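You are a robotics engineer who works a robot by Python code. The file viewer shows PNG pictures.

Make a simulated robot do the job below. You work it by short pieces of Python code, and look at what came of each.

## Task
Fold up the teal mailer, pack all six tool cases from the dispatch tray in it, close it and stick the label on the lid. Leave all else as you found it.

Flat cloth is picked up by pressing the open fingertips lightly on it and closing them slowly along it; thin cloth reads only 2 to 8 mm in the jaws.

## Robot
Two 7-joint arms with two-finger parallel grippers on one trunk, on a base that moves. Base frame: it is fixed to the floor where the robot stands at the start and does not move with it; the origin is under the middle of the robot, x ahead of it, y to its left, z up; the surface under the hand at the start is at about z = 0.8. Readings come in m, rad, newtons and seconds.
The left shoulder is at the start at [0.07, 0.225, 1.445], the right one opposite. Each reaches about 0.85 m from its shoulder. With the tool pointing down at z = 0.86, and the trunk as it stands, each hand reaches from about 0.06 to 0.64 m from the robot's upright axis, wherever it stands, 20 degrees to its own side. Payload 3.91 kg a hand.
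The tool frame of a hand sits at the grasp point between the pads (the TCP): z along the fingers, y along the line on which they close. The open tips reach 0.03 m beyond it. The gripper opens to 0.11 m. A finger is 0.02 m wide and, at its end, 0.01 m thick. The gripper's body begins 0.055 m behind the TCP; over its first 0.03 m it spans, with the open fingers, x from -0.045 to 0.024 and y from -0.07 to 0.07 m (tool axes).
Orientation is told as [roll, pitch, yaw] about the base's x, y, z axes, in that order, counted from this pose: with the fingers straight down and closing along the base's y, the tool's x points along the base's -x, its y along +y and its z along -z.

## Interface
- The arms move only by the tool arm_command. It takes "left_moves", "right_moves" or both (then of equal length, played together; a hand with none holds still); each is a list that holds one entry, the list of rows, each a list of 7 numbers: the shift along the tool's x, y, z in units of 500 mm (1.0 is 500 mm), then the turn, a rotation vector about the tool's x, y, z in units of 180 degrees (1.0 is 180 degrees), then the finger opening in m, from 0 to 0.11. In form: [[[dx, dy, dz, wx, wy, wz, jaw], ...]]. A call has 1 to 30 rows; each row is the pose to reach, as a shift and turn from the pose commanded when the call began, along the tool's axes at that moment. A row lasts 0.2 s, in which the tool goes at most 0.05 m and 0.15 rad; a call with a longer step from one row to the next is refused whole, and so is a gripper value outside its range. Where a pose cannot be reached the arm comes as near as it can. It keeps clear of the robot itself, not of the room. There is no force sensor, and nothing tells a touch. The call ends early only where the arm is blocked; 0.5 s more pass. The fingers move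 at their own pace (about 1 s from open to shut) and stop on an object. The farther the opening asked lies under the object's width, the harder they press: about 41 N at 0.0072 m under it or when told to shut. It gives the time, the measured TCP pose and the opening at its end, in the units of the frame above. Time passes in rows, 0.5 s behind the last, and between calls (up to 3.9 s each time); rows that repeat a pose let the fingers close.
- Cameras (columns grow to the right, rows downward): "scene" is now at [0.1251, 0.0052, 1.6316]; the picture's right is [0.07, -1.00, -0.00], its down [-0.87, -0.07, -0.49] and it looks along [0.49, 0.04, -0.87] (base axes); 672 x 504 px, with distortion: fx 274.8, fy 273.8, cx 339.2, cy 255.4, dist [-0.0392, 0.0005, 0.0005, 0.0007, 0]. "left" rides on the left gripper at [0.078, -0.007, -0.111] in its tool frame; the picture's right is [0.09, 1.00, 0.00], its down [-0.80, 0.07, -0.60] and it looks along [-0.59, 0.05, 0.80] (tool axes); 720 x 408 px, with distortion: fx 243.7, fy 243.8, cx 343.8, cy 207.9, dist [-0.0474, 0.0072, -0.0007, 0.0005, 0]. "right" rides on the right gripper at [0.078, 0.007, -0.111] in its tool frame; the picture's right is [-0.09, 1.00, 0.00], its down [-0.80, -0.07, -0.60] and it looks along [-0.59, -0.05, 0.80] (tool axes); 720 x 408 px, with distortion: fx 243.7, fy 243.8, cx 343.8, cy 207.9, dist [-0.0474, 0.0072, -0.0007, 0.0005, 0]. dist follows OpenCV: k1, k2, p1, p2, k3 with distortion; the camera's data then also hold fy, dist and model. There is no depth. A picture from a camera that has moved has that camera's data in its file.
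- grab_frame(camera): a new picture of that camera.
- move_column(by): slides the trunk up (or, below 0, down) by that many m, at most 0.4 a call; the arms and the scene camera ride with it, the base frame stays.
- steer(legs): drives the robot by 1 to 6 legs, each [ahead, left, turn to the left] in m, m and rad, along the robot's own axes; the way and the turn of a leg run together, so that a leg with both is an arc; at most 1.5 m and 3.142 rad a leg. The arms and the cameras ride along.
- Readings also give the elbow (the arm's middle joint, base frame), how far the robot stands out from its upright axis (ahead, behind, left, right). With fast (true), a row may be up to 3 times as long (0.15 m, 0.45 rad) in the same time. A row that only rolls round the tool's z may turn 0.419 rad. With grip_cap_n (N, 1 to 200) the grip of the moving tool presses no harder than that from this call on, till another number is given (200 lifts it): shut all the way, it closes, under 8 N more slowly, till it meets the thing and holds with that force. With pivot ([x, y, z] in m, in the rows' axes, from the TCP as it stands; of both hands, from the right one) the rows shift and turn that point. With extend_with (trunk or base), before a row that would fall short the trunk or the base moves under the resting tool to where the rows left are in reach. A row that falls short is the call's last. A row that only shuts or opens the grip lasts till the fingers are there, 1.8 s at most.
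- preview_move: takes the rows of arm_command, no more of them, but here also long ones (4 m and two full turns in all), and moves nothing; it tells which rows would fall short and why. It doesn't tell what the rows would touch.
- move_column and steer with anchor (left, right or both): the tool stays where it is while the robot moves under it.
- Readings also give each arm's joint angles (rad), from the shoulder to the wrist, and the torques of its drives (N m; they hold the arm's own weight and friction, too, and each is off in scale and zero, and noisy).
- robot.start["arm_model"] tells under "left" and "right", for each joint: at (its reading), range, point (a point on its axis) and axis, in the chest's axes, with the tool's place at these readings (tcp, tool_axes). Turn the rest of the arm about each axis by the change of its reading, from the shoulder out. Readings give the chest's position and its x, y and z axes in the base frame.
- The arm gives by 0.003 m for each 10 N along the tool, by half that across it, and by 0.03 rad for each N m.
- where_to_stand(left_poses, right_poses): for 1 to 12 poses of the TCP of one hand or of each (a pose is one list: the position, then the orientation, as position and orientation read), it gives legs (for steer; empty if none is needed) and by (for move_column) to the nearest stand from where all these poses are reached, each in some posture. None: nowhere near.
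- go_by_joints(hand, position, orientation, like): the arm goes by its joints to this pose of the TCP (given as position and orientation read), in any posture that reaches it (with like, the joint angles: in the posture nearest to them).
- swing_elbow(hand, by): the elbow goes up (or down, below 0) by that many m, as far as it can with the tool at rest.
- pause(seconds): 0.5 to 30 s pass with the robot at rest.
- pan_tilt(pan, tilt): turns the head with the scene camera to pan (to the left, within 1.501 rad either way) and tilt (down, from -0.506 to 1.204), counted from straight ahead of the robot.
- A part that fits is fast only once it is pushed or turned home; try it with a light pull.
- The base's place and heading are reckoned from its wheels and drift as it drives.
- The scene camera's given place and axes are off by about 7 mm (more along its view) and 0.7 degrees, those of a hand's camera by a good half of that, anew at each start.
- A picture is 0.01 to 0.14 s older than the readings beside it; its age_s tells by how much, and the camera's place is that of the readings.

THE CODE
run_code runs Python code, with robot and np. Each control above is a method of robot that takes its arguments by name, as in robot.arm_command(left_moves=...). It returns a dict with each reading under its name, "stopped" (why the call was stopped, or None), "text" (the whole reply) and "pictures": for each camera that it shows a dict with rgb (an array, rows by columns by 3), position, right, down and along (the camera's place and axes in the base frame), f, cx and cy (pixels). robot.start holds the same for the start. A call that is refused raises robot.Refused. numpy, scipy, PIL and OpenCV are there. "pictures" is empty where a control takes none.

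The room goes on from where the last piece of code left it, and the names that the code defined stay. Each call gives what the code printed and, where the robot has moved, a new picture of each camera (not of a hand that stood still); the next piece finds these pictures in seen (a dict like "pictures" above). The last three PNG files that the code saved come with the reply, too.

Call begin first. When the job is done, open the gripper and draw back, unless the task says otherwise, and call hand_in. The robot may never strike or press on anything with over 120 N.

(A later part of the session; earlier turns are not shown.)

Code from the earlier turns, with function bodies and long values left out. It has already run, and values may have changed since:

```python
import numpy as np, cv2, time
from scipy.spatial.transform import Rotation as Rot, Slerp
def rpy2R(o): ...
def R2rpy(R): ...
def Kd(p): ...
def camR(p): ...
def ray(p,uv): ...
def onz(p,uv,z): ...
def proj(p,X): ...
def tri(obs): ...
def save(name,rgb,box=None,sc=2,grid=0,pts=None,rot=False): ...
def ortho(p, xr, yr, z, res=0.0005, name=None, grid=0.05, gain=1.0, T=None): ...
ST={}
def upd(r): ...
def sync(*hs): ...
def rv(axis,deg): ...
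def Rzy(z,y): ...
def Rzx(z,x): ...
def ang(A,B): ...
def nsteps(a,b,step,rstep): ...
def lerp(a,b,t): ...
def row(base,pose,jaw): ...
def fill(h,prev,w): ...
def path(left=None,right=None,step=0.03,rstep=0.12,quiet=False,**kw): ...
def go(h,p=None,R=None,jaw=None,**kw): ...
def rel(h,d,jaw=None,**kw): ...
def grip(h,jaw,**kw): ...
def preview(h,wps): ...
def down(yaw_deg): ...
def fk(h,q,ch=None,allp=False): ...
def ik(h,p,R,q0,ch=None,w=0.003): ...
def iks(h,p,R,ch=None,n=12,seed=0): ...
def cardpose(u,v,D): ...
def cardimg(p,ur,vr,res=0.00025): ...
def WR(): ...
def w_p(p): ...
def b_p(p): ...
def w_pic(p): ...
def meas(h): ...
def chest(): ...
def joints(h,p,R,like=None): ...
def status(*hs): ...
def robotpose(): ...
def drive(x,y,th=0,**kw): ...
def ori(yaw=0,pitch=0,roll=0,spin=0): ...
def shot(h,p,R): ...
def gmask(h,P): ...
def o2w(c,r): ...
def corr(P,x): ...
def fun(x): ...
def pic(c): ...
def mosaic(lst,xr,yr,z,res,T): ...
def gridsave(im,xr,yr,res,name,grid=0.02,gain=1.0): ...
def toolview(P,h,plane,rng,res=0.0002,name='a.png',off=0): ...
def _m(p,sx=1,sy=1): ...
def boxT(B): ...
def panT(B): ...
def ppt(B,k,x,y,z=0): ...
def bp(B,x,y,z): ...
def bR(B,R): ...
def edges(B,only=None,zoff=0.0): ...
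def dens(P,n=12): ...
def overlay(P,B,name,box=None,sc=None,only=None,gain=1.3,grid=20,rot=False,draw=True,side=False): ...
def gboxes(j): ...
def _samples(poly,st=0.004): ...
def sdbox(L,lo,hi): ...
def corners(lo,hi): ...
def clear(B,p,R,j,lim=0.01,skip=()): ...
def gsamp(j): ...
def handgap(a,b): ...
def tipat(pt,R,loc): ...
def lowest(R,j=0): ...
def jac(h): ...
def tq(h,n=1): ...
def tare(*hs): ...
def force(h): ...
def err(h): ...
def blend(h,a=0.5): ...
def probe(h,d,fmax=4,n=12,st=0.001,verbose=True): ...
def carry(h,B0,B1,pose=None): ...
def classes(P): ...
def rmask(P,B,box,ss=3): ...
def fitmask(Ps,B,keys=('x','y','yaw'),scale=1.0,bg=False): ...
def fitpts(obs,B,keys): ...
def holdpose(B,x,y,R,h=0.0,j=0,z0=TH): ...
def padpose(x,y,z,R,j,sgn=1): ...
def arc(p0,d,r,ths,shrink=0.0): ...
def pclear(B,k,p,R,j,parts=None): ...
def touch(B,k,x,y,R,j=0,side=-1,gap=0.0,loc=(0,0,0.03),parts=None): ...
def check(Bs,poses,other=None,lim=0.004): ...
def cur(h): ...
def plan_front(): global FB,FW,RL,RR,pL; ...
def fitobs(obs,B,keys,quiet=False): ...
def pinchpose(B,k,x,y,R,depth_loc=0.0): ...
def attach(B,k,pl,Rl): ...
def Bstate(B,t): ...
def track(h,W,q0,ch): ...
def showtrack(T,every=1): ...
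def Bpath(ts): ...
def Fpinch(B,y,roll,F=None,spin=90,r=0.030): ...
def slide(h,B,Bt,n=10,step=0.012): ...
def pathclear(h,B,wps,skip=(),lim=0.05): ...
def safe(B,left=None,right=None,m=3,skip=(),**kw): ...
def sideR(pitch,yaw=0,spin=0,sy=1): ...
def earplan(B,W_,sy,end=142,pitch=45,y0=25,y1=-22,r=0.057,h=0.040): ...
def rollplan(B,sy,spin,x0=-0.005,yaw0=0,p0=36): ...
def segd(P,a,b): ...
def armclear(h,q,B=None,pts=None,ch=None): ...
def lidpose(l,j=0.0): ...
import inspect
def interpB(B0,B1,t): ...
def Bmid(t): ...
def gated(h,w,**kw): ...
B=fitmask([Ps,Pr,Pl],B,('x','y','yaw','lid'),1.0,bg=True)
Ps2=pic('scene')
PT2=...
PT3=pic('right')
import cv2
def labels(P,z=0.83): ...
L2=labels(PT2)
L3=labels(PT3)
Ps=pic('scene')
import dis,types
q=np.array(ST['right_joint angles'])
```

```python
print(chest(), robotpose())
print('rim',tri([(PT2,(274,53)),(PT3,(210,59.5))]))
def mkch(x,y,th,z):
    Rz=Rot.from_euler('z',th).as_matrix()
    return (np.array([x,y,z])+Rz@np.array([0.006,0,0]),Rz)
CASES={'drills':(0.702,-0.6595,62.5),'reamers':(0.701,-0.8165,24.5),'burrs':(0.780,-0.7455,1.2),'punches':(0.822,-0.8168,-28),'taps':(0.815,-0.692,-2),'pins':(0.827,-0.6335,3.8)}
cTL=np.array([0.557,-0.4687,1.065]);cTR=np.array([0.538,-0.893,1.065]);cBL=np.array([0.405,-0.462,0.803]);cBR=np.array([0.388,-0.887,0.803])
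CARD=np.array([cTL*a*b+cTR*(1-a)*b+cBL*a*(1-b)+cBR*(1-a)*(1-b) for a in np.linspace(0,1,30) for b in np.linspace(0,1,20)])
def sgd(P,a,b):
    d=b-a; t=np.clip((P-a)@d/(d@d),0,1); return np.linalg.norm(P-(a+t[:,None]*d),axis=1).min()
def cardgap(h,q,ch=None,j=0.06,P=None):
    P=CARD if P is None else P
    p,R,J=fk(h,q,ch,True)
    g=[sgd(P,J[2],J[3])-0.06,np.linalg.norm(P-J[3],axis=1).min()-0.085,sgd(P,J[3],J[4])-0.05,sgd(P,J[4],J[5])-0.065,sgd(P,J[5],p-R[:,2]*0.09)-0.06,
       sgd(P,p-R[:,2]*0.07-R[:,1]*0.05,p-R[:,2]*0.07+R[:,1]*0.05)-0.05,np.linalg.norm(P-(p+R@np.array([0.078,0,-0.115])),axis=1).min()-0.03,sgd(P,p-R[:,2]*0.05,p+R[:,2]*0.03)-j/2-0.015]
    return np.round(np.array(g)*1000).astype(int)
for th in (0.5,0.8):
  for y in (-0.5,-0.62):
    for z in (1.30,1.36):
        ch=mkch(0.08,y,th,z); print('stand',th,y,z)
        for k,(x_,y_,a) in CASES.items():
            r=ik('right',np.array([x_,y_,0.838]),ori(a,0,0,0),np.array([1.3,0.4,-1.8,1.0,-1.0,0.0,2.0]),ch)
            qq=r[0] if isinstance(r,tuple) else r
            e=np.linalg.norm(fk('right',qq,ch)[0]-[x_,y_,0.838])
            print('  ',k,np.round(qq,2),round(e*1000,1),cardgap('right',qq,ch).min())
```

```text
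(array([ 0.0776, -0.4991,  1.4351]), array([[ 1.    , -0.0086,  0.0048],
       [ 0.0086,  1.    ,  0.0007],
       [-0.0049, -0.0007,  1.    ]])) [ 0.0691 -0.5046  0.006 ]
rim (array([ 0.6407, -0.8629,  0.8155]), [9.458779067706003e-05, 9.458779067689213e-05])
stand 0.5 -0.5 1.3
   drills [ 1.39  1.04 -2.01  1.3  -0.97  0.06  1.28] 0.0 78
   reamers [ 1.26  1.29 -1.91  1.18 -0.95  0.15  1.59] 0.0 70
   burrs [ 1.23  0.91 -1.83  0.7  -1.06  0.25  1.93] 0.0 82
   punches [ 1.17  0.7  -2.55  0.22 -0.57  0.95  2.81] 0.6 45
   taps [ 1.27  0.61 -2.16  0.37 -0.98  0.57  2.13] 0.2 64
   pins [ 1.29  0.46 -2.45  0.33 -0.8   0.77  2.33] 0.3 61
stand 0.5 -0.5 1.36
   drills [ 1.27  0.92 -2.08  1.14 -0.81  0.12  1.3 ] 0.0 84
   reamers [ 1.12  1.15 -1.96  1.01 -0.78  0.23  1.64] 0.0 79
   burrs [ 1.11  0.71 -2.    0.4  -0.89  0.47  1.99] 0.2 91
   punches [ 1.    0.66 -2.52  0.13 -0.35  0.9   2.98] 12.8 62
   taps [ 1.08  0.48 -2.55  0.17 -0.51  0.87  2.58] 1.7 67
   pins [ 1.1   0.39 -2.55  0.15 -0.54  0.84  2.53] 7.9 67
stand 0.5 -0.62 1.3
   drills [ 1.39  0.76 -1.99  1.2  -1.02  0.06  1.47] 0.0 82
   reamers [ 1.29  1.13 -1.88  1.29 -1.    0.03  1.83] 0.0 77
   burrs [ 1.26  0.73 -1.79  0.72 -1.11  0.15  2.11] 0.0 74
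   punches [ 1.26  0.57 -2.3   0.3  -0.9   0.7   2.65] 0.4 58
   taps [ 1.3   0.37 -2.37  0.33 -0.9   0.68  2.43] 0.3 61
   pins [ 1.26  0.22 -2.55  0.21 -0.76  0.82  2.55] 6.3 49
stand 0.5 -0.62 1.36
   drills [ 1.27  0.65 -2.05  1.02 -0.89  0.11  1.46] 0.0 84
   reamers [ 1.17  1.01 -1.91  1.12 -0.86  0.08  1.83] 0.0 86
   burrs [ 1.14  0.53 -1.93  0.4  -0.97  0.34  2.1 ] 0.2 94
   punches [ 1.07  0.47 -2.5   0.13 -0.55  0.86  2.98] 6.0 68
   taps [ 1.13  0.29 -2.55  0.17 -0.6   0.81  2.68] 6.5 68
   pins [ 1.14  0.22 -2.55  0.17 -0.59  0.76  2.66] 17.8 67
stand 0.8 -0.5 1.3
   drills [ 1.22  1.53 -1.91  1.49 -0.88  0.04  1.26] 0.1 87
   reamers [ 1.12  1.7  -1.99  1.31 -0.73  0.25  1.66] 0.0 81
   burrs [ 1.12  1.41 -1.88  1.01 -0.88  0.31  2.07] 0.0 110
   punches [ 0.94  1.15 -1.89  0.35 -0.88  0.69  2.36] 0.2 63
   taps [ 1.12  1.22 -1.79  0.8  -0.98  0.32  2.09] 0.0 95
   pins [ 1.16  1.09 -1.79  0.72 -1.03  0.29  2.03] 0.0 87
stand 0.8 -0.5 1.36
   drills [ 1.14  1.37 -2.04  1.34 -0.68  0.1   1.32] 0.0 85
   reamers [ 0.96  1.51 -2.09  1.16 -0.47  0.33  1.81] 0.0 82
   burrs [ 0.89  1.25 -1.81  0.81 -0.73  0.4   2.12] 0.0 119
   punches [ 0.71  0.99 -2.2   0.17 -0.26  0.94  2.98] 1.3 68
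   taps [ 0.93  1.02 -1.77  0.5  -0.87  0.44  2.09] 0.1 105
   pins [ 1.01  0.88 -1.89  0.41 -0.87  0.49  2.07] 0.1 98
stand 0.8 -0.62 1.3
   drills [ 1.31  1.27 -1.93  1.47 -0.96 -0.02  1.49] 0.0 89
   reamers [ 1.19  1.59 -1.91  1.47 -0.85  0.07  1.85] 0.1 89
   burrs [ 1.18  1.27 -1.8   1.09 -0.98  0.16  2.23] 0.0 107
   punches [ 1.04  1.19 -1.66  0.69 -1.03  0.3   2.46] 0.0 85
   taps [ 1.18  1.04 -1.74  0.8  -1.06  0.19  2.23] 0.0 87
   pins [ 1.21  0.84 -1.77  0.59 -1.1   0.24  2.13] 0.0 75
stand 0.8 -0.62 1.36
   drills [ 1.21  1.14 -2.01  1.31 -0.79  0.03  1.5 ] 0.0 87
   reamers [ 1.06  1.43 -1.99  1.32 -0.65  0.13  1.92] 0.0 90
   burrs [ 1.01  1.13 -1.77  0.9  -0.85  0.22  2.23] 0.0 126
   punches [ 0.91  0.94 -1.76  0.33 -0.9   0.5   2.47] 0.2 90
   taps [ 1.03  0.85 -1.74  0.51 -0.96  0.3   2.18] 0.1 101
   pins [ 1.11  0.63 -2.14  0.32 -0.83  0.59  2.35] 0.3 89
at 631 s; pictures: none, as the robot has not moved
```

```python
def tryik(h,p,R,ch,seed=np.array([1.3,0.5,-1.8,1.0,-1.0,0.0,2.0])):
    r=ik(h,np.array(p),R,seed,ch); qq=r[0] if isinstance(r,tuple) else r
    return qq,np.linalg.norm(fk(h,qq,ch)[0]-p)
for th,y,z in [(0.35,-0.52,1.30),(0.35,-0.56,1.33),(0.45,-0.54,1.30)]:
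    ch=mkch(0.085,y,th,z); print('stand',th,y,z)
    for k,(x_,y_,a) in CASES.items():
        for pit in ((0,10) if x_<0.75 else (15,22)):
            qq,e=tryik('right',[x_,y_,0.838],ori(a,pit,0,0),ch)
            print('  ',k,pit,np.round(qq,2),round(e*1000,1),cardgap('right',qq,ch))
for th,x,y in [(0.35,-0.08,0.03),(0.45,-0.08,0.03)]:
    ch=mkch(x,y,th,1.30)
    for yy in (-0.064,0.064):
        for pit in (0,10,20):
            qq,e=tryik('right',bp(B,0.012,yy,0.038),ori(0,pit,0,0),ch)
            print(th,yy,pit,np.round(qq,2),round(e*1000,1),armclear('right',qq,B,ch=ch),clear(B,bp(B,0.012,yy,0.038),ori(0,pit,0,0),0.052,0.02))
```

```text
stand 0.35 -0.52 1.3
   drills 0 [ 1.4   0.75 -2.03  1.17 -1.    0.1   1.31] 0.0 [132 107  74  85  98 122 130 176]
   drills 10 [ 1.38  0.89 -1.99  1.3  -0.83  0.08  1.28] 0.0 [135 110  61  68  85 118 131 174]
   reamers 0 [ 1.31  1.04 -1.92  1.11 -1.    0.12  1.62] 0.0 [140 115  66  92 104 147 104 182]
   reamers 10 [ 1.28  1.19 -1.89  1.3  -0.8   0.03  1.64] 0.0 [159 134  47  56  76 138  97 175]
   burrs 15 [ 1.24  0.9  -1.79  1.03 -0.83 -0.07  2.07] 0.0 [116  91  64 107 131 215 151 237]
   burrs 22 [ 1.22  0.98 -1.8   1.17 -0.69 -0.18  2.09] 0.0 [122  97  49  80 112 209 149 233]
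   punches 15 [ 1.2   0.71 -1.72  0.52 -0.93  0.01  2.3 ] 0.0 [ 91  66  66 155 180 240 199 277]
   punches 22 [ 1.18  0.83 -1.71  0.77 -0.83 -0.17  2.39] 0.0 [100  75  60 131 162 235 197 274]
   taps 15 [ 1.25  0.66 -1.78  0.76 -0.88 -0.03  2.12] 0.0 [ 97  72  69 137 163 245 179 265]
   taps 22 [ 1.23  0.76 -1.77  0.95 -0.76 -0.17  2.16] 0.0 [101  76  60 112 143 240 177 261]
   pins 15 [ 1.26  0.48 -1.81  0.59 -0.89  0.03  2.05] 0.1 [ 90  65  69 145 172 249 188 273]
   pins 22 [ 1.24  0.61 -1.78  0.83 -0.77 -0.14  2.11] 0.0 [ 93  68  61 121 153 244 186 269]
stand 0.35 -0.56 1.33
   drills 0 [ 1.34  0.6  -2.05  1.05 -0.95  0.12  1.36] 0.0 [141 116  78  84  98 122 130 176]
   drills 10 [ 1.32  0.75 -2.01  1.2  -0.77  0.08  1.34] 0.0 [144 119  66  68  85 118 131 174]
   reamers 0 [ 1.26  0.93 -1.92  1.07 -0.95  0.11  1.7 ] 0.0 [148 123  74  92 104 147 104 182]
   reamers 10 [ 1.23  1.08 -1.9   1.26 -0.75  0.    1.72] 0.0 [167 142  53  57  76 138  97 175]
   burrs 15 [ 1.19  0.77 -1.79  0.94 -0.8  -0.08  2.11] 0.0 [123  98  71 108 131 215 151 237]
   burrs 22 [ 1.17  0.85 -1.8   1.09 -0.66 -0.21  2.14] 0.0 [127 102  56  82 112 209 149 233]
   punches 15 [ 1.14  0.55 -1.73  0.36 -0.89  0.03  2.32] 0.1 [ 98  73  71 154 180 240 199 277]
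   punches 22 [ 1.13  0.7  -1.7   0.66 -0.8  -0.19  2.41] 0.0 [106  81  66 132 162 235 197 273]
   taps 15 [ 1.19  0.5  -1.78  0.59 -0.85 -0.01  2.13] 0.0 [105  80  74 137 163 245 179 265]
   taps 22 [ 1.18  0.62 -1.77  0.82 -0.73 -0.18  2.18] 0.0 [108  83  65 112 143 240 177 261]
   pins 15 [ 1.21  0.24 -2.04  0.3  -0.8   0.24  2.18] 0.3 [ 98  73  64 134 172 249 187 273]
   pins 22 [ 1.18  0.44 -1.79  0.63 -0.73 -0.11  2.11] 0.0 [100  75  64 119 152 244 185 269]
stand 0.45 -0.54 1.3
   drills 0 [ 1.39  0.88 -2.    1.26 -1.    0.06  1.35] 0.0 [132 107  79  87  98 122 131 176]
   drills 10 [ 1.35  1.02 -1.96  1.38 -0.82  0.04  1.31] 0.0 [135 110  65  70  85 118 131 174]
   reamers 0 [ 1.29  1.19 -1.9   1.22 -0.98  0.09  1.68] 0.0 [143 118  71  92 104 147 104 182]
   reamers 10 [ 1.25  1.32 -1.89  1.39 -0.77  0.01  1.69] 0.0 [163 138  51  57  76 138  97 175]
   burrs 15 [ 1.23  1.04 -1.79  1.15 -0.81 -0.1   2.14] 0.0 [120  95  71 108 131 215 151 237]
   burrs 22 [ 1.21  1.11 -1.81  1.27 -0.67 -0.21  2.15] 0.0 [125 100  57  82 112 209 149 233]
   punches 15 [ 1.17  0.91 -1.69  0.74 -0.92 -0.05  2.4 ] 0.0 [ 99  74  76 157 180 240 199 277]
   punches 22 [ 1.16  0.99 -1.72  0.92 -0.81 -0.2   2.48] 0.0 [106  81  69 133 162 235 197 274]
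   taps 15 [ 1.23  0.82 -1.76  0.91 -0.87 -0.08  2.19] 0.0 [101  76  78 140 163 245 179 265]
   taps 22 [ 1.22  0.9  -1.77  1.07 -0.75 -0.21  2.23] 0.0 [105  80  68 114 143 240 177 261]
   pins 15 [ 1.25  0.66 -1.77  0.77 -0.89 -0.04  2.12] 0.0 [ 94  69  78 148 172 249 188 273]
   pins 22 [ 1.23  0.76 -1.77  0.96 -0.76 -0.18  2.17] 0.0 [ 96  71  70 123 153 244 186 269]
0.35 -0.064 0 [ 1.25  0.57 -1.73  1.21 -1.17 -0.13  2.55] 0.0 33 {'base': ('tip+', 5.0), 'eFR': ('fin-', 18.9), 'eBR': ('fin-', 17.4), 'SR': ('body', 18.5), 'spR': ('fin-', 13.4), 'IR': ('fin-', 13.4), 'table': ('tip+', 8.0)}
0.35 -0.064 10 [ 1.24  0.64 -1.74  1.38 -1.07 -0.34  2.62] 0.0 65 {'base': ('tip-', 3.9), 'eFR': ('fin-', 18.1), 'eBR': ('fin-', 17.4), 'SR': ('body', 13.2), 'spR': ('body', 13.2), 'IR': ('body', 13.2), 'table': ('tip+', 6.7)}
0.35 -0.064 20 [ 1.21  0.69 -1.77  1.51 -0.96 -0.56  2.64] 0.0 88 {'base': ('tip+', 3.4), 'eFR': ('body', 12.5), 'eBR': ('fin-', 17.4), 'SR': ('body', 6.3), 'spR': ('body', 6.3), 'IR': ('body', 6.3), 'table': ('tip+', 6.4)}
0.35 0.064 0 [ 1.25  0.14 -1.71  0.77 -1.22 -0.1   2.56] 0.0 33 {'base': ('tip+', 5.0), 'eFL': ('fin+', 19.0), 'eBL': ('fin+', 17.4), 'SL': ('body', 18.5), 'spL': ('fin+', 13.4), 'IL': ('fin+', 13.4), 'table': ('tip+', 8.0)}
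0.35 0.064 10 [ 1.23  0.23 -1.71  1.01 -1.13 -0.32  2.67] 0.0 66 {'base': ('tip-', 3.9), 'eFL': ('fin+', 18.1), 'eBL': ('fin+', 17.4), 'SL': ('body', 13.2), 'spL': ('body', 13.1), 'IL': ('body', 13.2), 'table': ('tip+', 6.7)}
0.35 0.064 20 [ 1.21  0.28 -1.72  1.16 -1.06 -0.54  2.73] 0.0 88 {'base': ('tip+', 3.4), 'eFL': ('body', 12.6), 'eBL': ('fin+', 17.4), 'SL': ('body', 6.3), 'spL': ('body', 6.3), 'IL': ('body', 6.3), 'table': ('tip+', 6.4)}
0.45 -0.064 0 [ 1.24  0.74 -1.73  1.33 -1.14 -0.15  2.6 ] 0.0 33 {'base': ('tip+', 5.0), 'eFR': ('fin-', 18.9), 'eBR': ('fin-', 17.4), 'SR': ('body', 18.5), 'spR': ('fin-', 13.4), 'IR': ('fin-', 13.4), 'table': ('tip+', 8.0)}
0.45 -0.064 10 [ 1.23  0.8  -1.75  1.49 -1.04 -0.35  2.66] 0.0 65 {'base': ('tip-', 3.9), 'eFR': ('fin-', 18.1), 'eBR': ('fin-', 17.4), 'SR': ('body', 13.2), 'spR': ('body', 13.2), 'IR': ('body', 13.2), 'table': ('tip+', 6.7)}
0.45 -0.064 20 [ 1.2   0.84 -1.78  1.6  -0.94 -0.57  2.68] 0.1 88 {'base': ('tip+', 3.4), 'eFR': ('body', 12.5), 'eBR': ('fin-', 17.4), 'SR': ('body', 6.3), 'spR': ('body', 6.3), 'IR': ('body', 6.3), 'table': ('tip+', 6.4)}
0.45 0.064 0 [ 1.24  0.34 -1.69  0.97 -1.21 -0.13  2.65] 0.0 33 {'base': ('tip+', 5.0), 'eFL': ('fin+', 19.0), 'eBL': ('fin+', 17.4), 'SL': ('body', 18.5), 'spL': ('fin+', 13.4), 'IL': ('fin+', 13.4), 'table': ('tip+', 8.0)}
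0.45 0.064 10 [ 1.23  0.4  -1.7   1.16 -1.13 -0.34  2.74] 0.0 65 {'base': ('tip-', 3.9), 'eFL': ('fin+', 18.1), 'eBL': ('fin+', 17.4), 'SL': ('body', 13.2), 'spL': ('body', 13.1), 'IL': ('body', 13.2), 'table': ('tip+', 6.7)}
0.45 0.064 20 [ 1.21  0.44 -1.72  1.28 -1.07 -0.56  2.8 ] 0.0 88 {'base': ('tip+', 3.4), 'eFL': ('body', 12.6), 'eBL': ('fin+', 17.4), 'SL': ('body', 6.3), 'spL': ('body', 6.3), 'IL': ('body', 6.3), 'table': ('tip+', 6.4)}
at 631 s; pictures: none, as the robot has not moved
```

```python
ok=gated('right',[(np.array([0.66,-0.68,1.20]),ori(0,15,0,0),0.06),(np.array([0.57,-0.76,1.28]),ori(-10,20,0,0),0.06)]); status()
if ok:
    upd(robot.move_column(by=1.31-ST['chest position'][2])); sync('left','right'); status(); print(chest()[0])
    print(cardgap('right',np.array(ST['right_joint angles'])),cardgap('left',np.array(ST['left_joint angles'])))
```

```text
l p [ 0.519  -0.3101  1.1201] z [ 0.  0. -1.] x [-1. -0. -0.] jaw 0.0603 err [-0.8  0.8  1. ] [ 0.  -0.1  0. ] q [ 1.74  0.76 -1.95  1.89 -1.28  0.03  2.67]
r p [ 0.5696 -0.7593  1.2804] z [ 0.34 -0.05 -0.94] x [-0.93  0.16 -0.34] jaw 0.0595 err [-0.4  0.7  0.4] [ 0.4 -0.1  0.1] q [ 2.24  0.99 -2.05  2.03 -1.36  0.04  2.75]
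l p [ 0.5181 -0.3097  0.9953] z [ 0.  0. -1.] x [-1. -0. -0.] jaw 0.0603 err [0. 0. 0.] [0. 0. 0.] q [ 1.74  0.76 -1.95  1.89 -1.28  0.02  2.67]
r p [ 0.5692 -0.7598  1.156 ] z [ 0.34 -0.05 -0.94] x [-0.93  0.16 -0.34] jaw 0.0595 err [0. 0. 0.] [0. 0. 0.] q [ 2.26  0.99 -2.07  2.03 -1.35  0.04  2.75]
[ 0.0751 -0.5007  1.3107]
[373 352 298 210 118 108 166  27] [440 430 206 140 106  65 174 112]
at 637 s; pictures: scene, right, left
```

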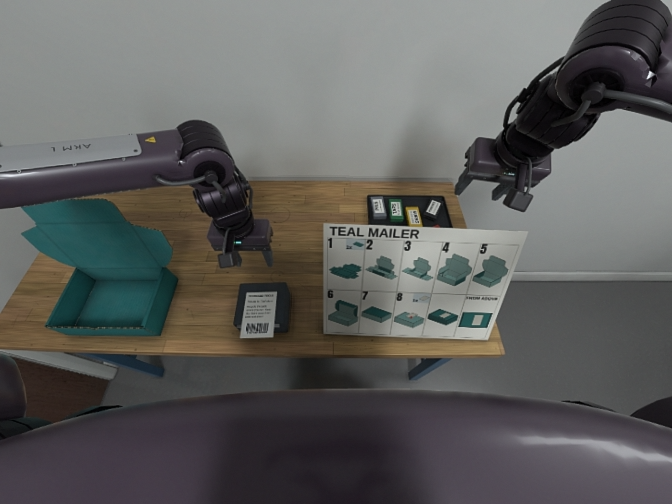

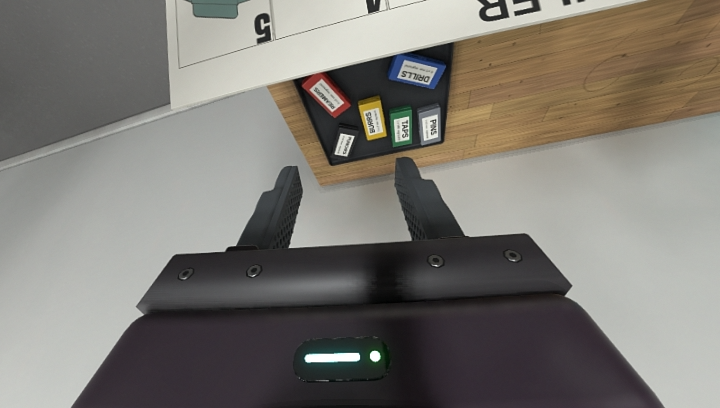

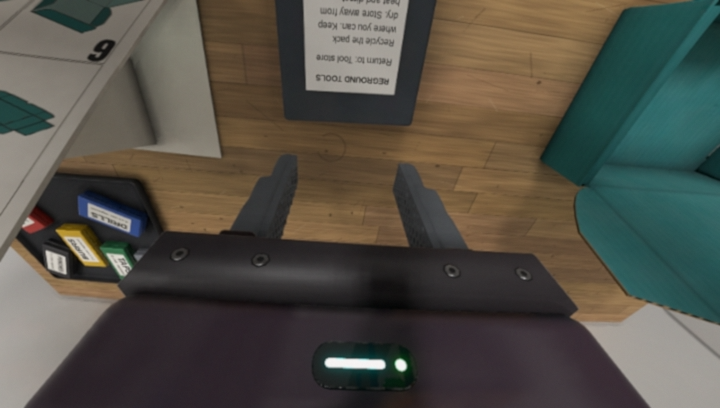

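```python
ST_T=(0.08,-0.54,0.42); ST_P=(-0.08,0.03,0.42)
drive(0.07,-0.505,0.42); drive(*ST_T); status()
def qof(h): return np.array(ST[h+'_joint angles'])
def findcases(P,z=0.824,xr=(0.62,0.91),yr=(-0.90,-0.58),res=0.0004):
    xs=np.arange(xr[1],xr[0],-res); ys=np.arange(yr[1],yr[0],-res)
    Y,X=np.meshgrid(ys,xs); pts=np.stack([X.ravel(),Y.ravel(),np.full(X.size,z)],1)
    uv=np.asarray(proj(P,pts)).reshape(len(xs),len(ys),-1)[...,:2].astype(np.float32)
    im=cv2.remap(P['rgb'],uv[...,0],uv[...,1],cv2.INTER_LINEAR).astype(float)
    mn=im.min(2); thr=0.6*np.percentile(mn,99.5)
    m=((mn>thr)&(im.max(2)-mn<0.22*im.max(2))).astype(np.uint8)
    m=cv2.morphologyEx(m,cv2.MORPH_CLOSE,np.ones((9,9),np.uint8))
    cs,_=cv2.findContours(m,cv2.RETR_EXTERNAL,cv2.CHAIN_APPROX_NONE); out=[]
    for c in cs:
        (u,v),(w_,h_),a=cv2.minAreaRect(c)
        L,Wd=max(w_,h_)*res,min(w_,h_)*res
        if 0.05<L<0.075 and 0.024<Wd<0.04:
            a=np.radians(a if w_>h_ else a+90); d=np.array([-np.sin(a),-np.cos(a)])
            if d[0]<0: d=-d
            out.append((xr[1]-v*res,yr[1]-u*res,np.degrees(np.arctan2(d[1],d[0])),L,Wd))
    return out
print(np.round(findcases(PT2),4))
def track_gap(h,wps,j=0.06):
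    p,R=cur(h)[:2]; W=[]
    for (p1,R1,_) in wps:
        n=max(1,int(np.linalg.norm(p1-p)/0.03),int(np.linalg.norm(Rot.from_matrix(R.T@R1).as_rotvec())/0.15))
        for t in np.linspace(0,1,n+1)[1:]:
            W.append((p+(p1-p)*t,R@Rot.from_rotvec(Rot.from_matrix(R.T@R1).as_rotvec()*t).as_matrix(),j))
        p,R=p1,R1
    T=track(h,W,qof(h),None)
    return min(cardgap(h,t[0],None,j).min() for t in T), max(t[1] for t in T), np.round(T[-1][0],2)
x_,y_,a=CASES['drills']
w=[(np.array([0.70,-0.66,1.15]),ori(40,5,0,0),0.062),(np.array([x_,y_,1.05]),ori(a,0,0,0),0.062)]
print(track_gap('right',w),preview('right',w))
w2=w+[(np.array([x_,y_,0.93]),ori(a,0,0,0),0.062)]
print(track_gap('right',w2),preview('right',w2))
```

```text
None [ 0.0686 -0.5016  0.424 ] [0.523, 0.265, 0.493, 0.543]
None [ 0.0879 -0.5381  0.427 ] [0.522, 0.265, 0.491, 0.545]
l p [ 0.4148 -0.1861  0.9952] z [ 0.    0.01 -1.  ] x [-0.91 -0.41 -0.  ] jaw 0.0603 err [0. 0. 0.] [0. 0. 0.] q [ 1.74  0.76 -1.95  1.89 -1.28  0.02  2.67]
r p [ 0.6456 -0.576   1.1559] z [ 0.33  0.09 -0.94] x [-0.91 -0.23 -0.34] jaw 0.0595 err [0. 0. 0.] [0. 0. 0.] q [ 2.26  0.99 -2.07  2.03 -1.35  0.04  2.75]
[[  0.7019  -0.6579  62.8503   0.0603   0.0302]
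 [  0.702   -0.8168  24.7108   0.0592   0.0294]
 [  0.7804  -0.7449   1.3639   0.0578   0.0283]
 [  0.8157  -0.691   -1.7899   0.0607   0.0308]
 [  0.8225  -0.8171 -29.2488   0.0604   0.0306]
 [  0.8274  -0.633    3.4893   0.0635   0.0333]]
(np.int64(71), np.float64(3.53101270639984e-06), array([ 2.06,  0.91, -2.3 ,  1.54, -1.25,  0.3 ,  1.48])) every row is in reach
(np.int64(58), np.float64(3.53101270639984e-06), array([ 1.79,  0.85, -2.33,  1.44, -0.99,  0.21,  1.5 ])) every row is in reach
at 640 s; pictures: scene, right, left
```

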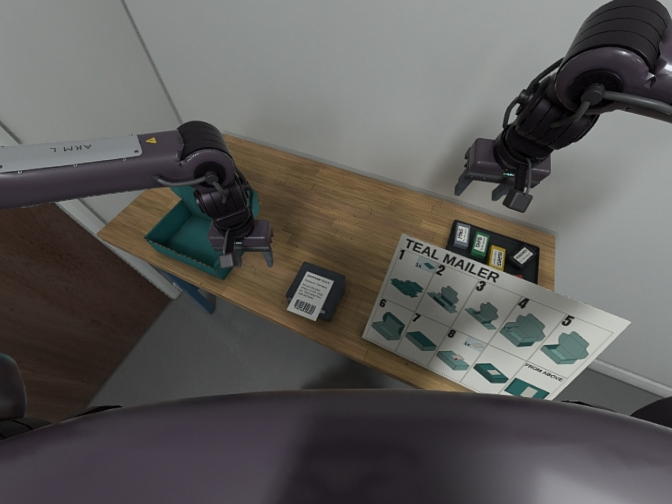

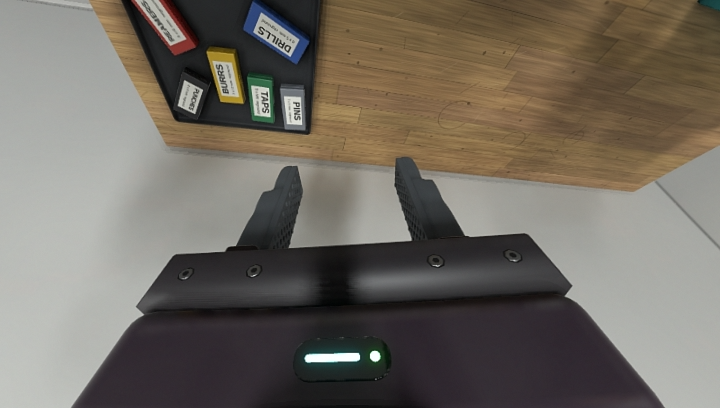

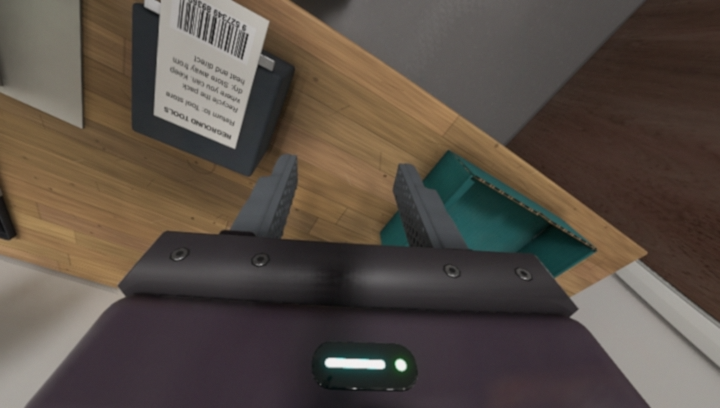

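```python
def staged(h,wps,mingap=25,**kw):
    for wp in wps:
        g,e,_=track_gap(h,[wp],wp[2])
        if g<mingap: print('gap too small',g); return False
        if not gated(h,[wp],**kw): return False
        g=cardgap(h,qof(h),None,wp[2]).min()
        if g<mingap: print('gap now',g); return False
    return True
ok=staged('right',w+[(np.array([x_,y_,0.98]),ori(a,0,0,0),0.062),(np.array([x_,y_,0.91]),ori(a,0,0,0),0.062)]); print(ok); status()
print(cardgap('right',qof('right')))
P=pic('right'); print(np.round(findcases(P),4))
```

```text
True
l p [ 0.4144 -0.1835  0.9953] z [ 0.  0. -1.] x [-0.91 -0.41 -0.  ] jaw 0.0603 err [-0.4  2.6  0.1] [-0.2  0.1  0.1] q [ 1.74  0.77 -1.95  1.89 -1.29  0.03  2.67]
r p [ 0.7029 -0.6575  0.9103] z [ 0. -0. -1.] x [-0.46 -0.89  0.  ] jaw 0.0617 err [0.9 2.  0.3] [-0.1 -0.1 -0.2] q [ 1.67  0.88 -2.2   1.41 -1.03  0.14  1.46]
[193 168 127  91  91  83  94 138]
[[  0.6998  -0.6587  62.488    0.06     0.0301]
 [  0.7782  -0.746    1.0609   0.0591   0.0293]
 [  0.8136  -0.6921  -1.7899   0.0608   0.0302]
 [  0.8202  -0.8181 -29.2914   0.0604   0.0302]]
at 647 s; pictures: scene, right
```

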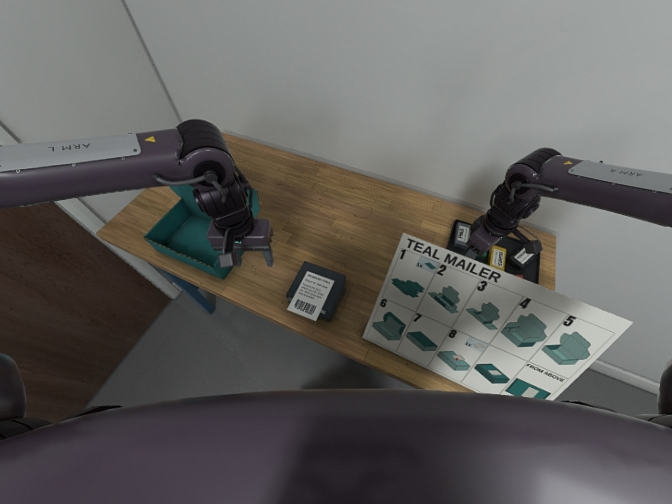

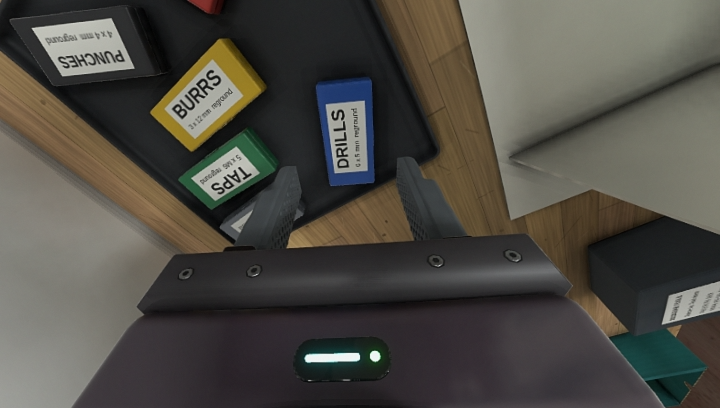

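```python
def graspat(x,y,a,pit,jaw=0.06,zt=0.8065,dy=0.0,along=0.0):
    R=ori(a,pit,0,0); 
    zc=zt+0.03*np.cos(np.radians(pit))+0.01*abs(np.sin(np.radians(pit)))
    d=np.array([np.cos(np.radians(a)),np.sin(np.radians(a)),0])
    p=np.array([x,y,zc])+d*(along-0.023*np.sin(np.radians(pit)))+R[:,1]*dy
    return p,R
def grasp(p,R,jaw=0.06):
    tare('right')
    ok=staged('right',[(p+[0,0,0.03],R,jaw)],step=0.015)
    e=meas('right')[0]-cur('right')[0]; e[2]=0; p=p-np.clip(e,-0.003,0.003)
    ok=ok and staged('right',[(p,R,jaw)],step=0.008)
    print('down',ok,np.round(meas('right')[0]-p,4),np.round(force('right'),1))
    if not ok or meas('right')[0][2]-p[2]>0.004: return False
    path(right=[(p,R,0.0)]*3,quiet=True,grip_cap_n=25)
    print('jaw',ST['right_grip_width'])
    return 0.036<ST['right_grip_width']<0.046
c=min(findcases(P),key=lambda c:np.hypot(c[0]-x_,c[1]-y_))
p,R=graspat(c[0],c[1],c[2],0)
ok=grasp(p,R); print(ok)
if ok:
    GZ=meas('right')[0][2]
    ok=staged('right',[(p+[0,0,0.05],R,0.0)],step=0.012); print(ST['right_grip_width'],force('right'))
    P=pic('right')
```

```text
down True [ 0.0015  0.0019 -0.0001] [ 0.5  1.  -0.7]
jaw 0.0411
True
0.0411 [ 0.1409 -0.1991  0.7001]
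at 653 s; pictures: scene, right
```

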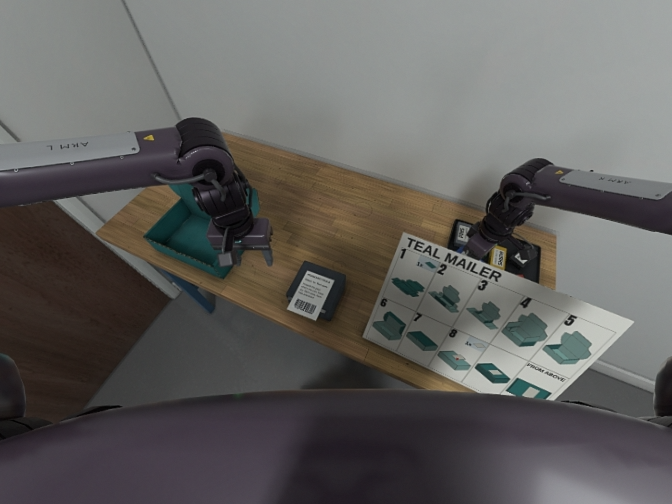

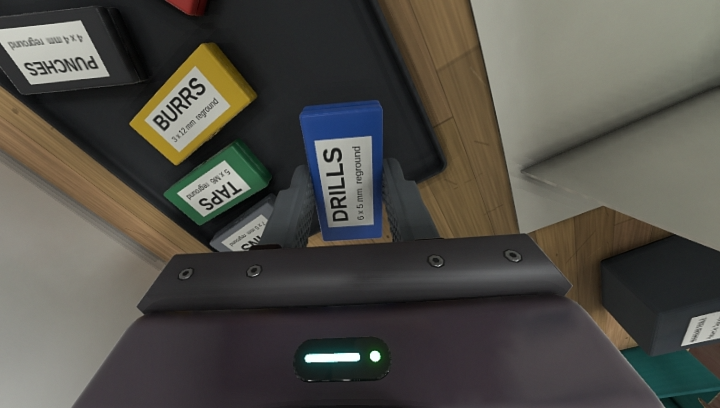

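```python
def carry_to_box():
    p,R=cur('right')[:2]
    rp=robotpose()
    w=[(np.array([p[0],p[1],1.0]),R,0.0),(np.array([min(p[0],0.76),p[1],1.17]),R,0.0),(np.array([rp[0]+0.51,rp[1]-0.06,1.175]),ori(10,12,0,0),0.0)]
    if not staged('right',w): return False
    if ST['right_grip_width']<0.035: print('lost'); return False
    drive(*ST_P); rp=robotpose()
    return np.hypot(rp[0]-ST_P[0],rp[1]-ST_P[1])<0.03
ok=carry_to_box(); print(ok); status()
Ps=pic('scene');Pl=pic('left');Pr=pic('right')
Bf=fitmask([Ps,Pr,Pl],B,('x','y','yaw'),1.0,bg=True)
overlay(Pr,Bf,'a.png',box=(300,0,720,300)); overlay(Ps,Bf,'b.png',box=(300,100,540,340))
```

```text
None [-0.0948  0.0208  0.451 ] [0.499, 0.265, 0.494, 0.54]
True
l p [0.2252 0.3822 0.9954] z [ 0.    0.01 -1.  ] x [-0.9  -0.43 -0.  ] jaw 0.0603 err [0. 0. 0.] [0. 0. 0.] q [ 1.74  0.77 -1.94  1.89 -1.29  0.03  2.67]
r p [ 0.4206 -0.0257  1.1752] z [ 0.2   0.03 -0.98] x [-0.96 -0.2  -0.21] jaw 0.0411 err [0. 0. 0.] [0. 0. 0.] q [ 2.48  0.97 -2.2   2.11 -1.41  0.28  2.86]
fit {'x': 0.4754, 'y': 0.0801, 'yaw': 0.6872} 10658
at 664 s; pictures: scene, right, left, a.png, b.png
```

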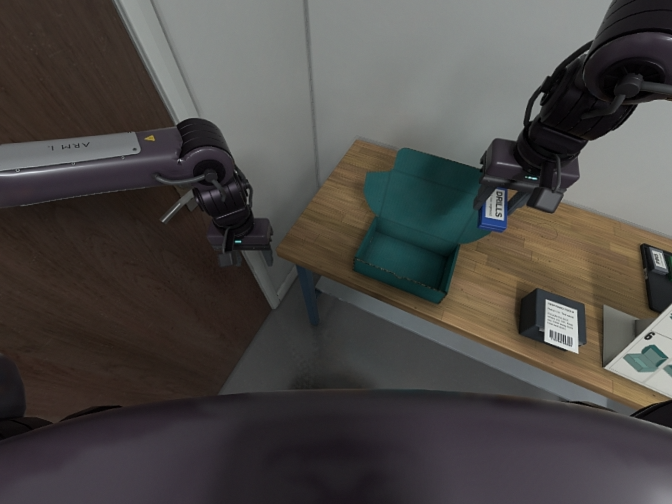

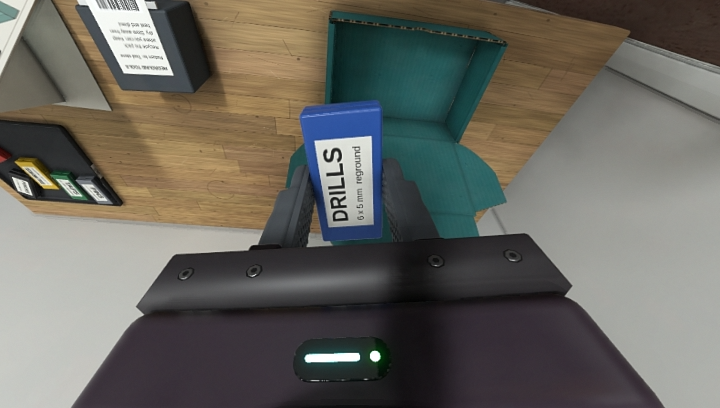

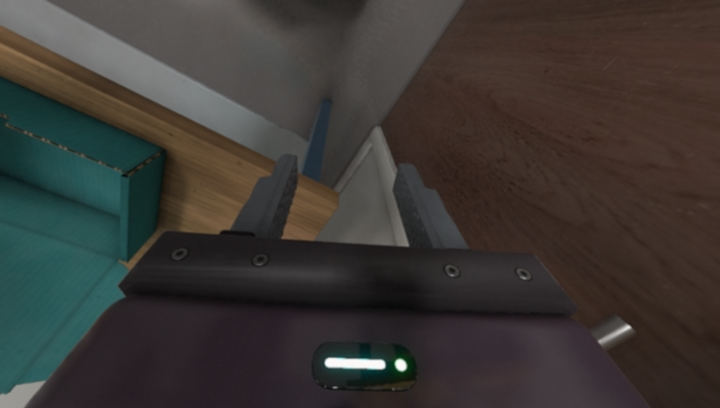

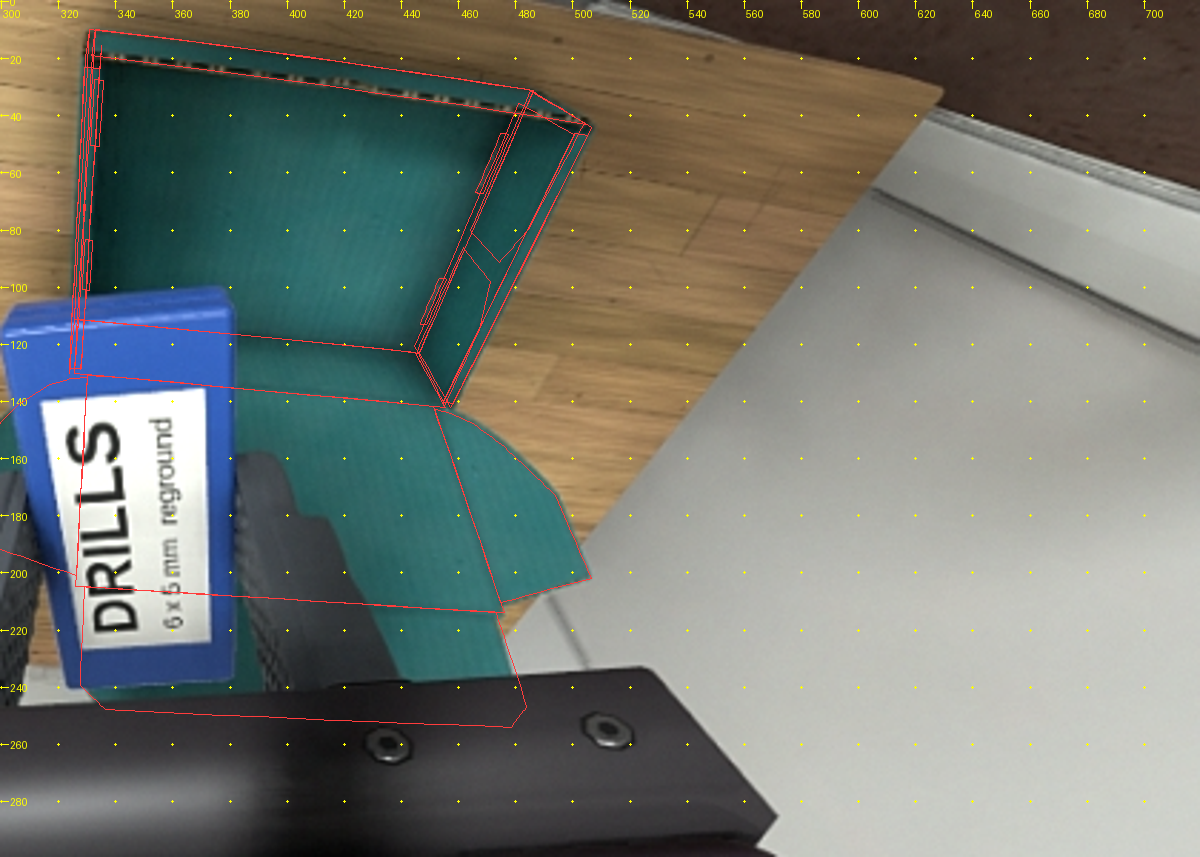

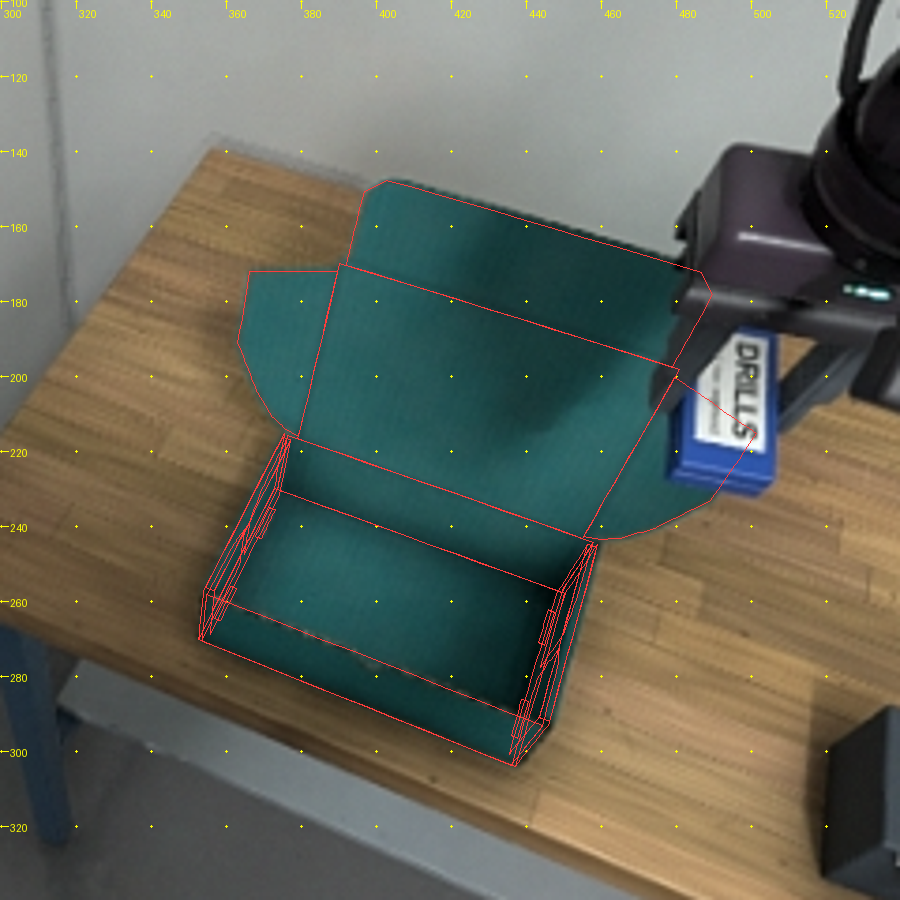

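```python
B=dict(Bf)
def place(yb,layer,pit,gz,xb=0.012,along=0.0,openj=0.054):
    R=ori(B['yaw'],pit,0,0)
    c=bp(B,xb+along-0.023*np.sin(np.radians(pit)),yb,0.0)
    zf=gz-0.001+layer*0.0205
    pa=np.array([c[0],c[1],0.945]); pf=np.array([c[0],c[1],zf])
    w=[(np.array([c[0]-0.03,c[1]-0.02,1.04]),ori(B['yaw']+5,max(pit,8),0,0),0.0),(pa,R,0.0)]
    print('clear',clear(B,pa,R,0.042,0.02),clear(B,pf,R,openj,0.012))
    T=track('right',w+[(pf,R,0)],qof('right'),None); print([armclear('right',t[0],B) for t in T],np.round(T[-1][0],2))
    if not gated('right',w): return False
    if not gated('right',[(pf+[0,0,0.012],R,0.0)],step=0.015): return False
    e=meas('right')[0]-cur('right')[0]; e[2]=0; pf=pf-np.clip(e,-0.003,0.003)
    tare('right')
    for dz in (0.004,0.001,-0.001,-0.003,-0.005):
        if not path(right=[(pf+[0,0,dz],R,0.0)],step=0.004,quiet=True): return False
        f=force('right')[2]; print('  z',round(meas('right')[0][2]-zf,4),round(f,1))
        if f>4.5: break
    p=cur('right')[0]; p=np.array([p[0],p[1],meas('right')[0][2]])
    path(right=[(p,R,0.0),(p,R,openj),(p,R,openj),(p,R,openj)],quiet=True)
    print('jaw',ST['right_grip_width'])
    return path(right=[(np.array([p[0],p[1],0.93]),R,openj)],step=0.015,quiet=True)
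ok=place(0.062,0,0,GZ); print(ok); status()
```

```text
clear {} {'base': ('tip+', 2.3), 'table': ('tip+', 5.3)}
[148, 51, 33] [ 1.39  0.21 -2.11  0.89 -1.    0.2   2.8 ]
  z 0.0034 1.6
  z 0.0006 1.4
  z 0.0012 4.0
  z 0.0011 7.9
jaw 0.0545
True
l p [0.2249 0.3842 0.9952] z [ 0.    0.01 -1.  ] x [-0.9  -0.43 -0.  ] jaw 0.0603 err [-0.3  2.  -0.2] [0. 0. 0.] q [ 1.74  0.77 -1.94  1.89 -1.29  0.02  2.67]
r p [0.4892 0.1398 0.9316] z [-0. -0. -1.] x [-1.   -0.01  0.  ] jaw 0.0545 err [ 1.7 -1.7  1.6] [-0.   0.1  0. ] q [ 1.54  0.36 -1.93  1.13 -1.22  0.12  2.81]
at 676 s; pictures: scene, right
```

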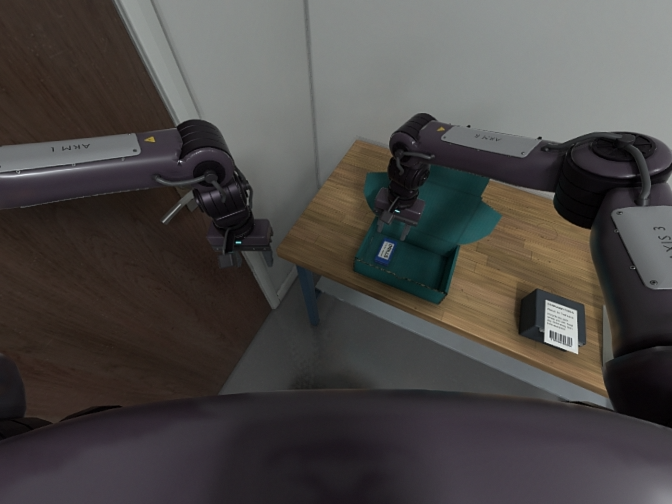

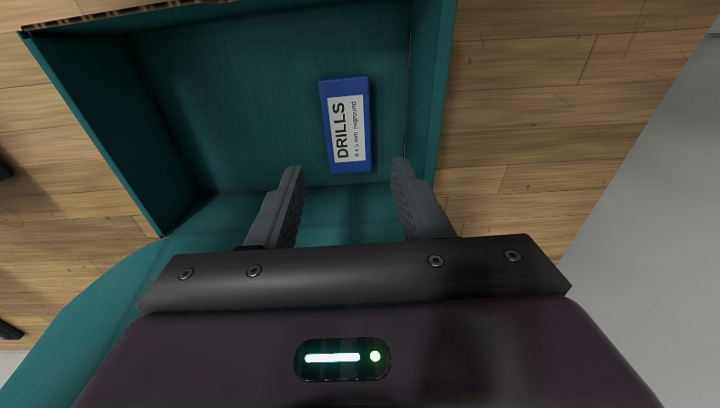

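```python
def back_to_tray():
    p,R=cur('right')[:2]; rp=robotpose()
    w=[(np.array([p[0]-0.03,p[1]-0.02,1.04]),ori(5,10,0,0),0.06),(np.array([rp[0]+0.51,rp[1]-0.06,1.175]),ori(10,12,0,0),0.06)]
    if not gated('right',w): return False
    drive(ST_T[0]-0.03,ST_T[1],ST_T[2]); rp=robotpose()
    if np.hypot(rp[0]-ST_T[0],rp[1]-ST_T[1])>0.015 or abs(rp[2]-ST_T[2])>0.04: drive(*ST_T)
    rp=robotpose()
    return np.hypot(rp[0]-ST_T[0],rp[1]-ST_T[1])<0.025
def hover(name,pit,jaw=0.062):
    x_,y_,a=CASES[name]
    p,R=graspat(x_,y_,a,pit)
    w=[(np.array([min(x_,0.72),y_,1.16]),ori(0.6*a+4,max(pit,6),0,0),jaw),(np.array([p[0],p[1],1.05]),R,jaw),(np.array([p[0],p[1],0.98]),R,jaw),(np.array([p[0],p[1],0.91]),R,jaw)]
    if not staged('right',w): return None
    print(cardgap('right',qof('right')),np.round(qof('right'),2))
    P=pic('right'); cs=findcases(P); print(np.round(cs,4))
    if not cs: return None
    c=min(cs,key=lambda c:np.hypot(c[0]-x_,c[1]-y_))
    return c if np.hypot(c[0]-x_,c[1]-y_)<0.02 else None
ok=back_to_tray(); print(ok)
if ok: c=hover('reamers',0); print(c)
```

```text
None [ 0.0476 -0.5377  0.429 ] [0.498, 0.265, 0.492, 0.553]
None [ 0.0849 -0.5402  0.428 ] [0.501, 0.265, 0.493, 0.552]
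True
NOT RUN right hand would fall short: row 1 (row 1: joint 3, 5 at its end (1 is at the shoulder); short by 0.113 m and 0.105 rad; another posture of the arm reaches the last pose; with extend_with the robot looks for a place from which the rows are in reach)
None
at 686 s; pictures: scene, right, left
```

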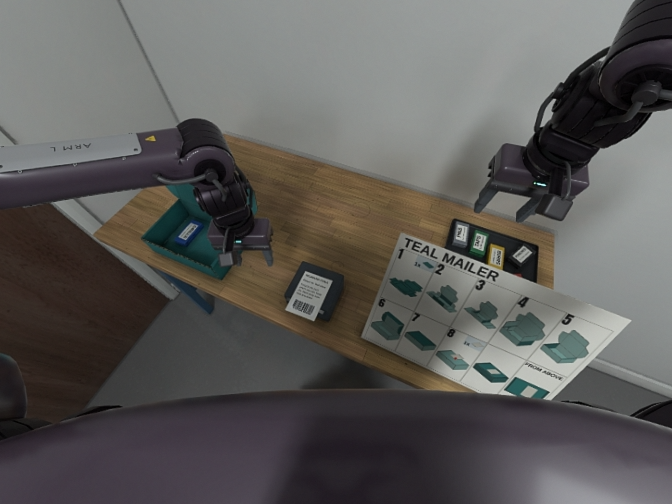

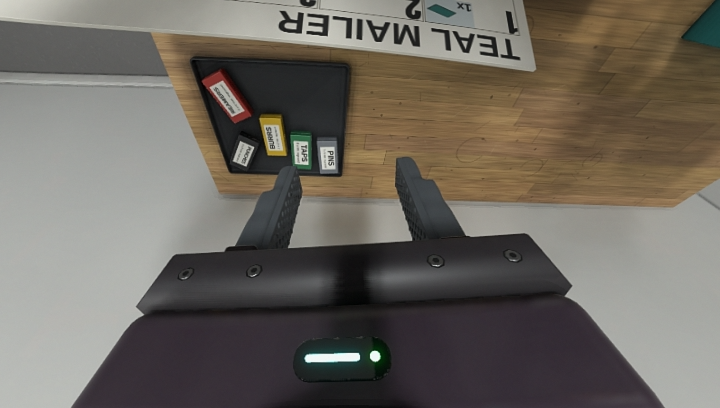

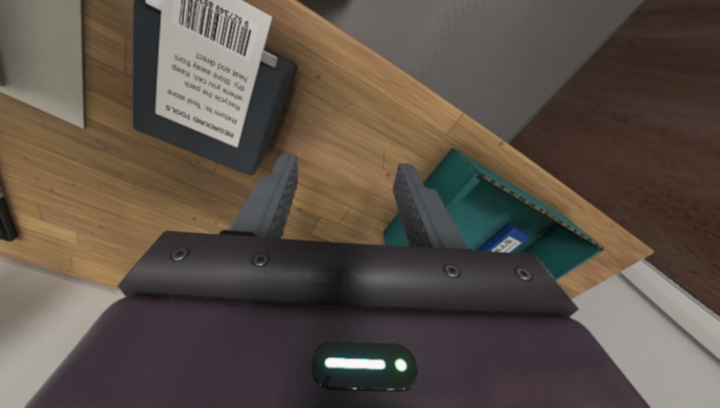

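```python
G1=np.array([0.71,-0.65,1.165]);G2=np.array([0.73,-0.68,1.03])
def hover(name,pit,jaw=0.062,dx=0):
    x_,y_,a=CASES[name]
    p,R=graspat(x_,y_,a,pit)
    w=[(G1,ori(12,10,0,0),jaw),(G2,ori(10,max(pit,4),0,0),jaw),(np.array([p[0]+dx,p[1],0.95]),R,jaw),(np.array([p[0]+dx,p[1],0.905]),R,jaw)]
    pv=preview('right',w)
    if 'every row' not in pv: print(pv); return None
    if not staged('right',w): return None
    print(cardgap('right',qof('right')),np.round(qof('right'),2))
    P=pic('right'); cs=findcases(P); print(np.round(cs,4))
    if not cs: return None
    c=min(cs,key=lambda c:np.hypot(c[0]-x_,c[1]-y_))
    return c if np.hypot(c[0]-x_,c[1]-y_)<0.02 else None
def carry_to_box():
    p,R=cur('right')[:2]
    rp=robotpose()
    w=[(np.array([p[0],p[1],0.93]),R,0.0),(G2,ori(10,10,0,0),0.0),(G1,ori(12,10,0,0),0.0),(np.array([rp[0]+0.51,rp[1]-0.06,1.175]),ori(10,12,0,0),0.0)]
    if not staged('right',w): return False
    if ST['right_grip_width']<0.035: print('lost'); return False
    drive(*ST_P); rp=robotpose()
    return np.hypot(rp[0]-ST_P[0],rp[1]-ST_P[1])<0.035
c=hover('reamers',0); print(c)
```

```text
[192 167 118  93  94 108  64 142] [ 1.68  1.23 -2.18  1.38 -1.08  0.13  1.75]
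[[  0.6999  -0.8152  25.1148   0.0592   0.0295]
 [  0.816   -0.8125 -29.0546   0.051    0.0303]]
(0.6998689941406251, -0.8151739013671875, np.float64(25.114837646484375), 0.05920569458007813, 0.029517959594726563)
at 693 s; pictures: scene, right
```

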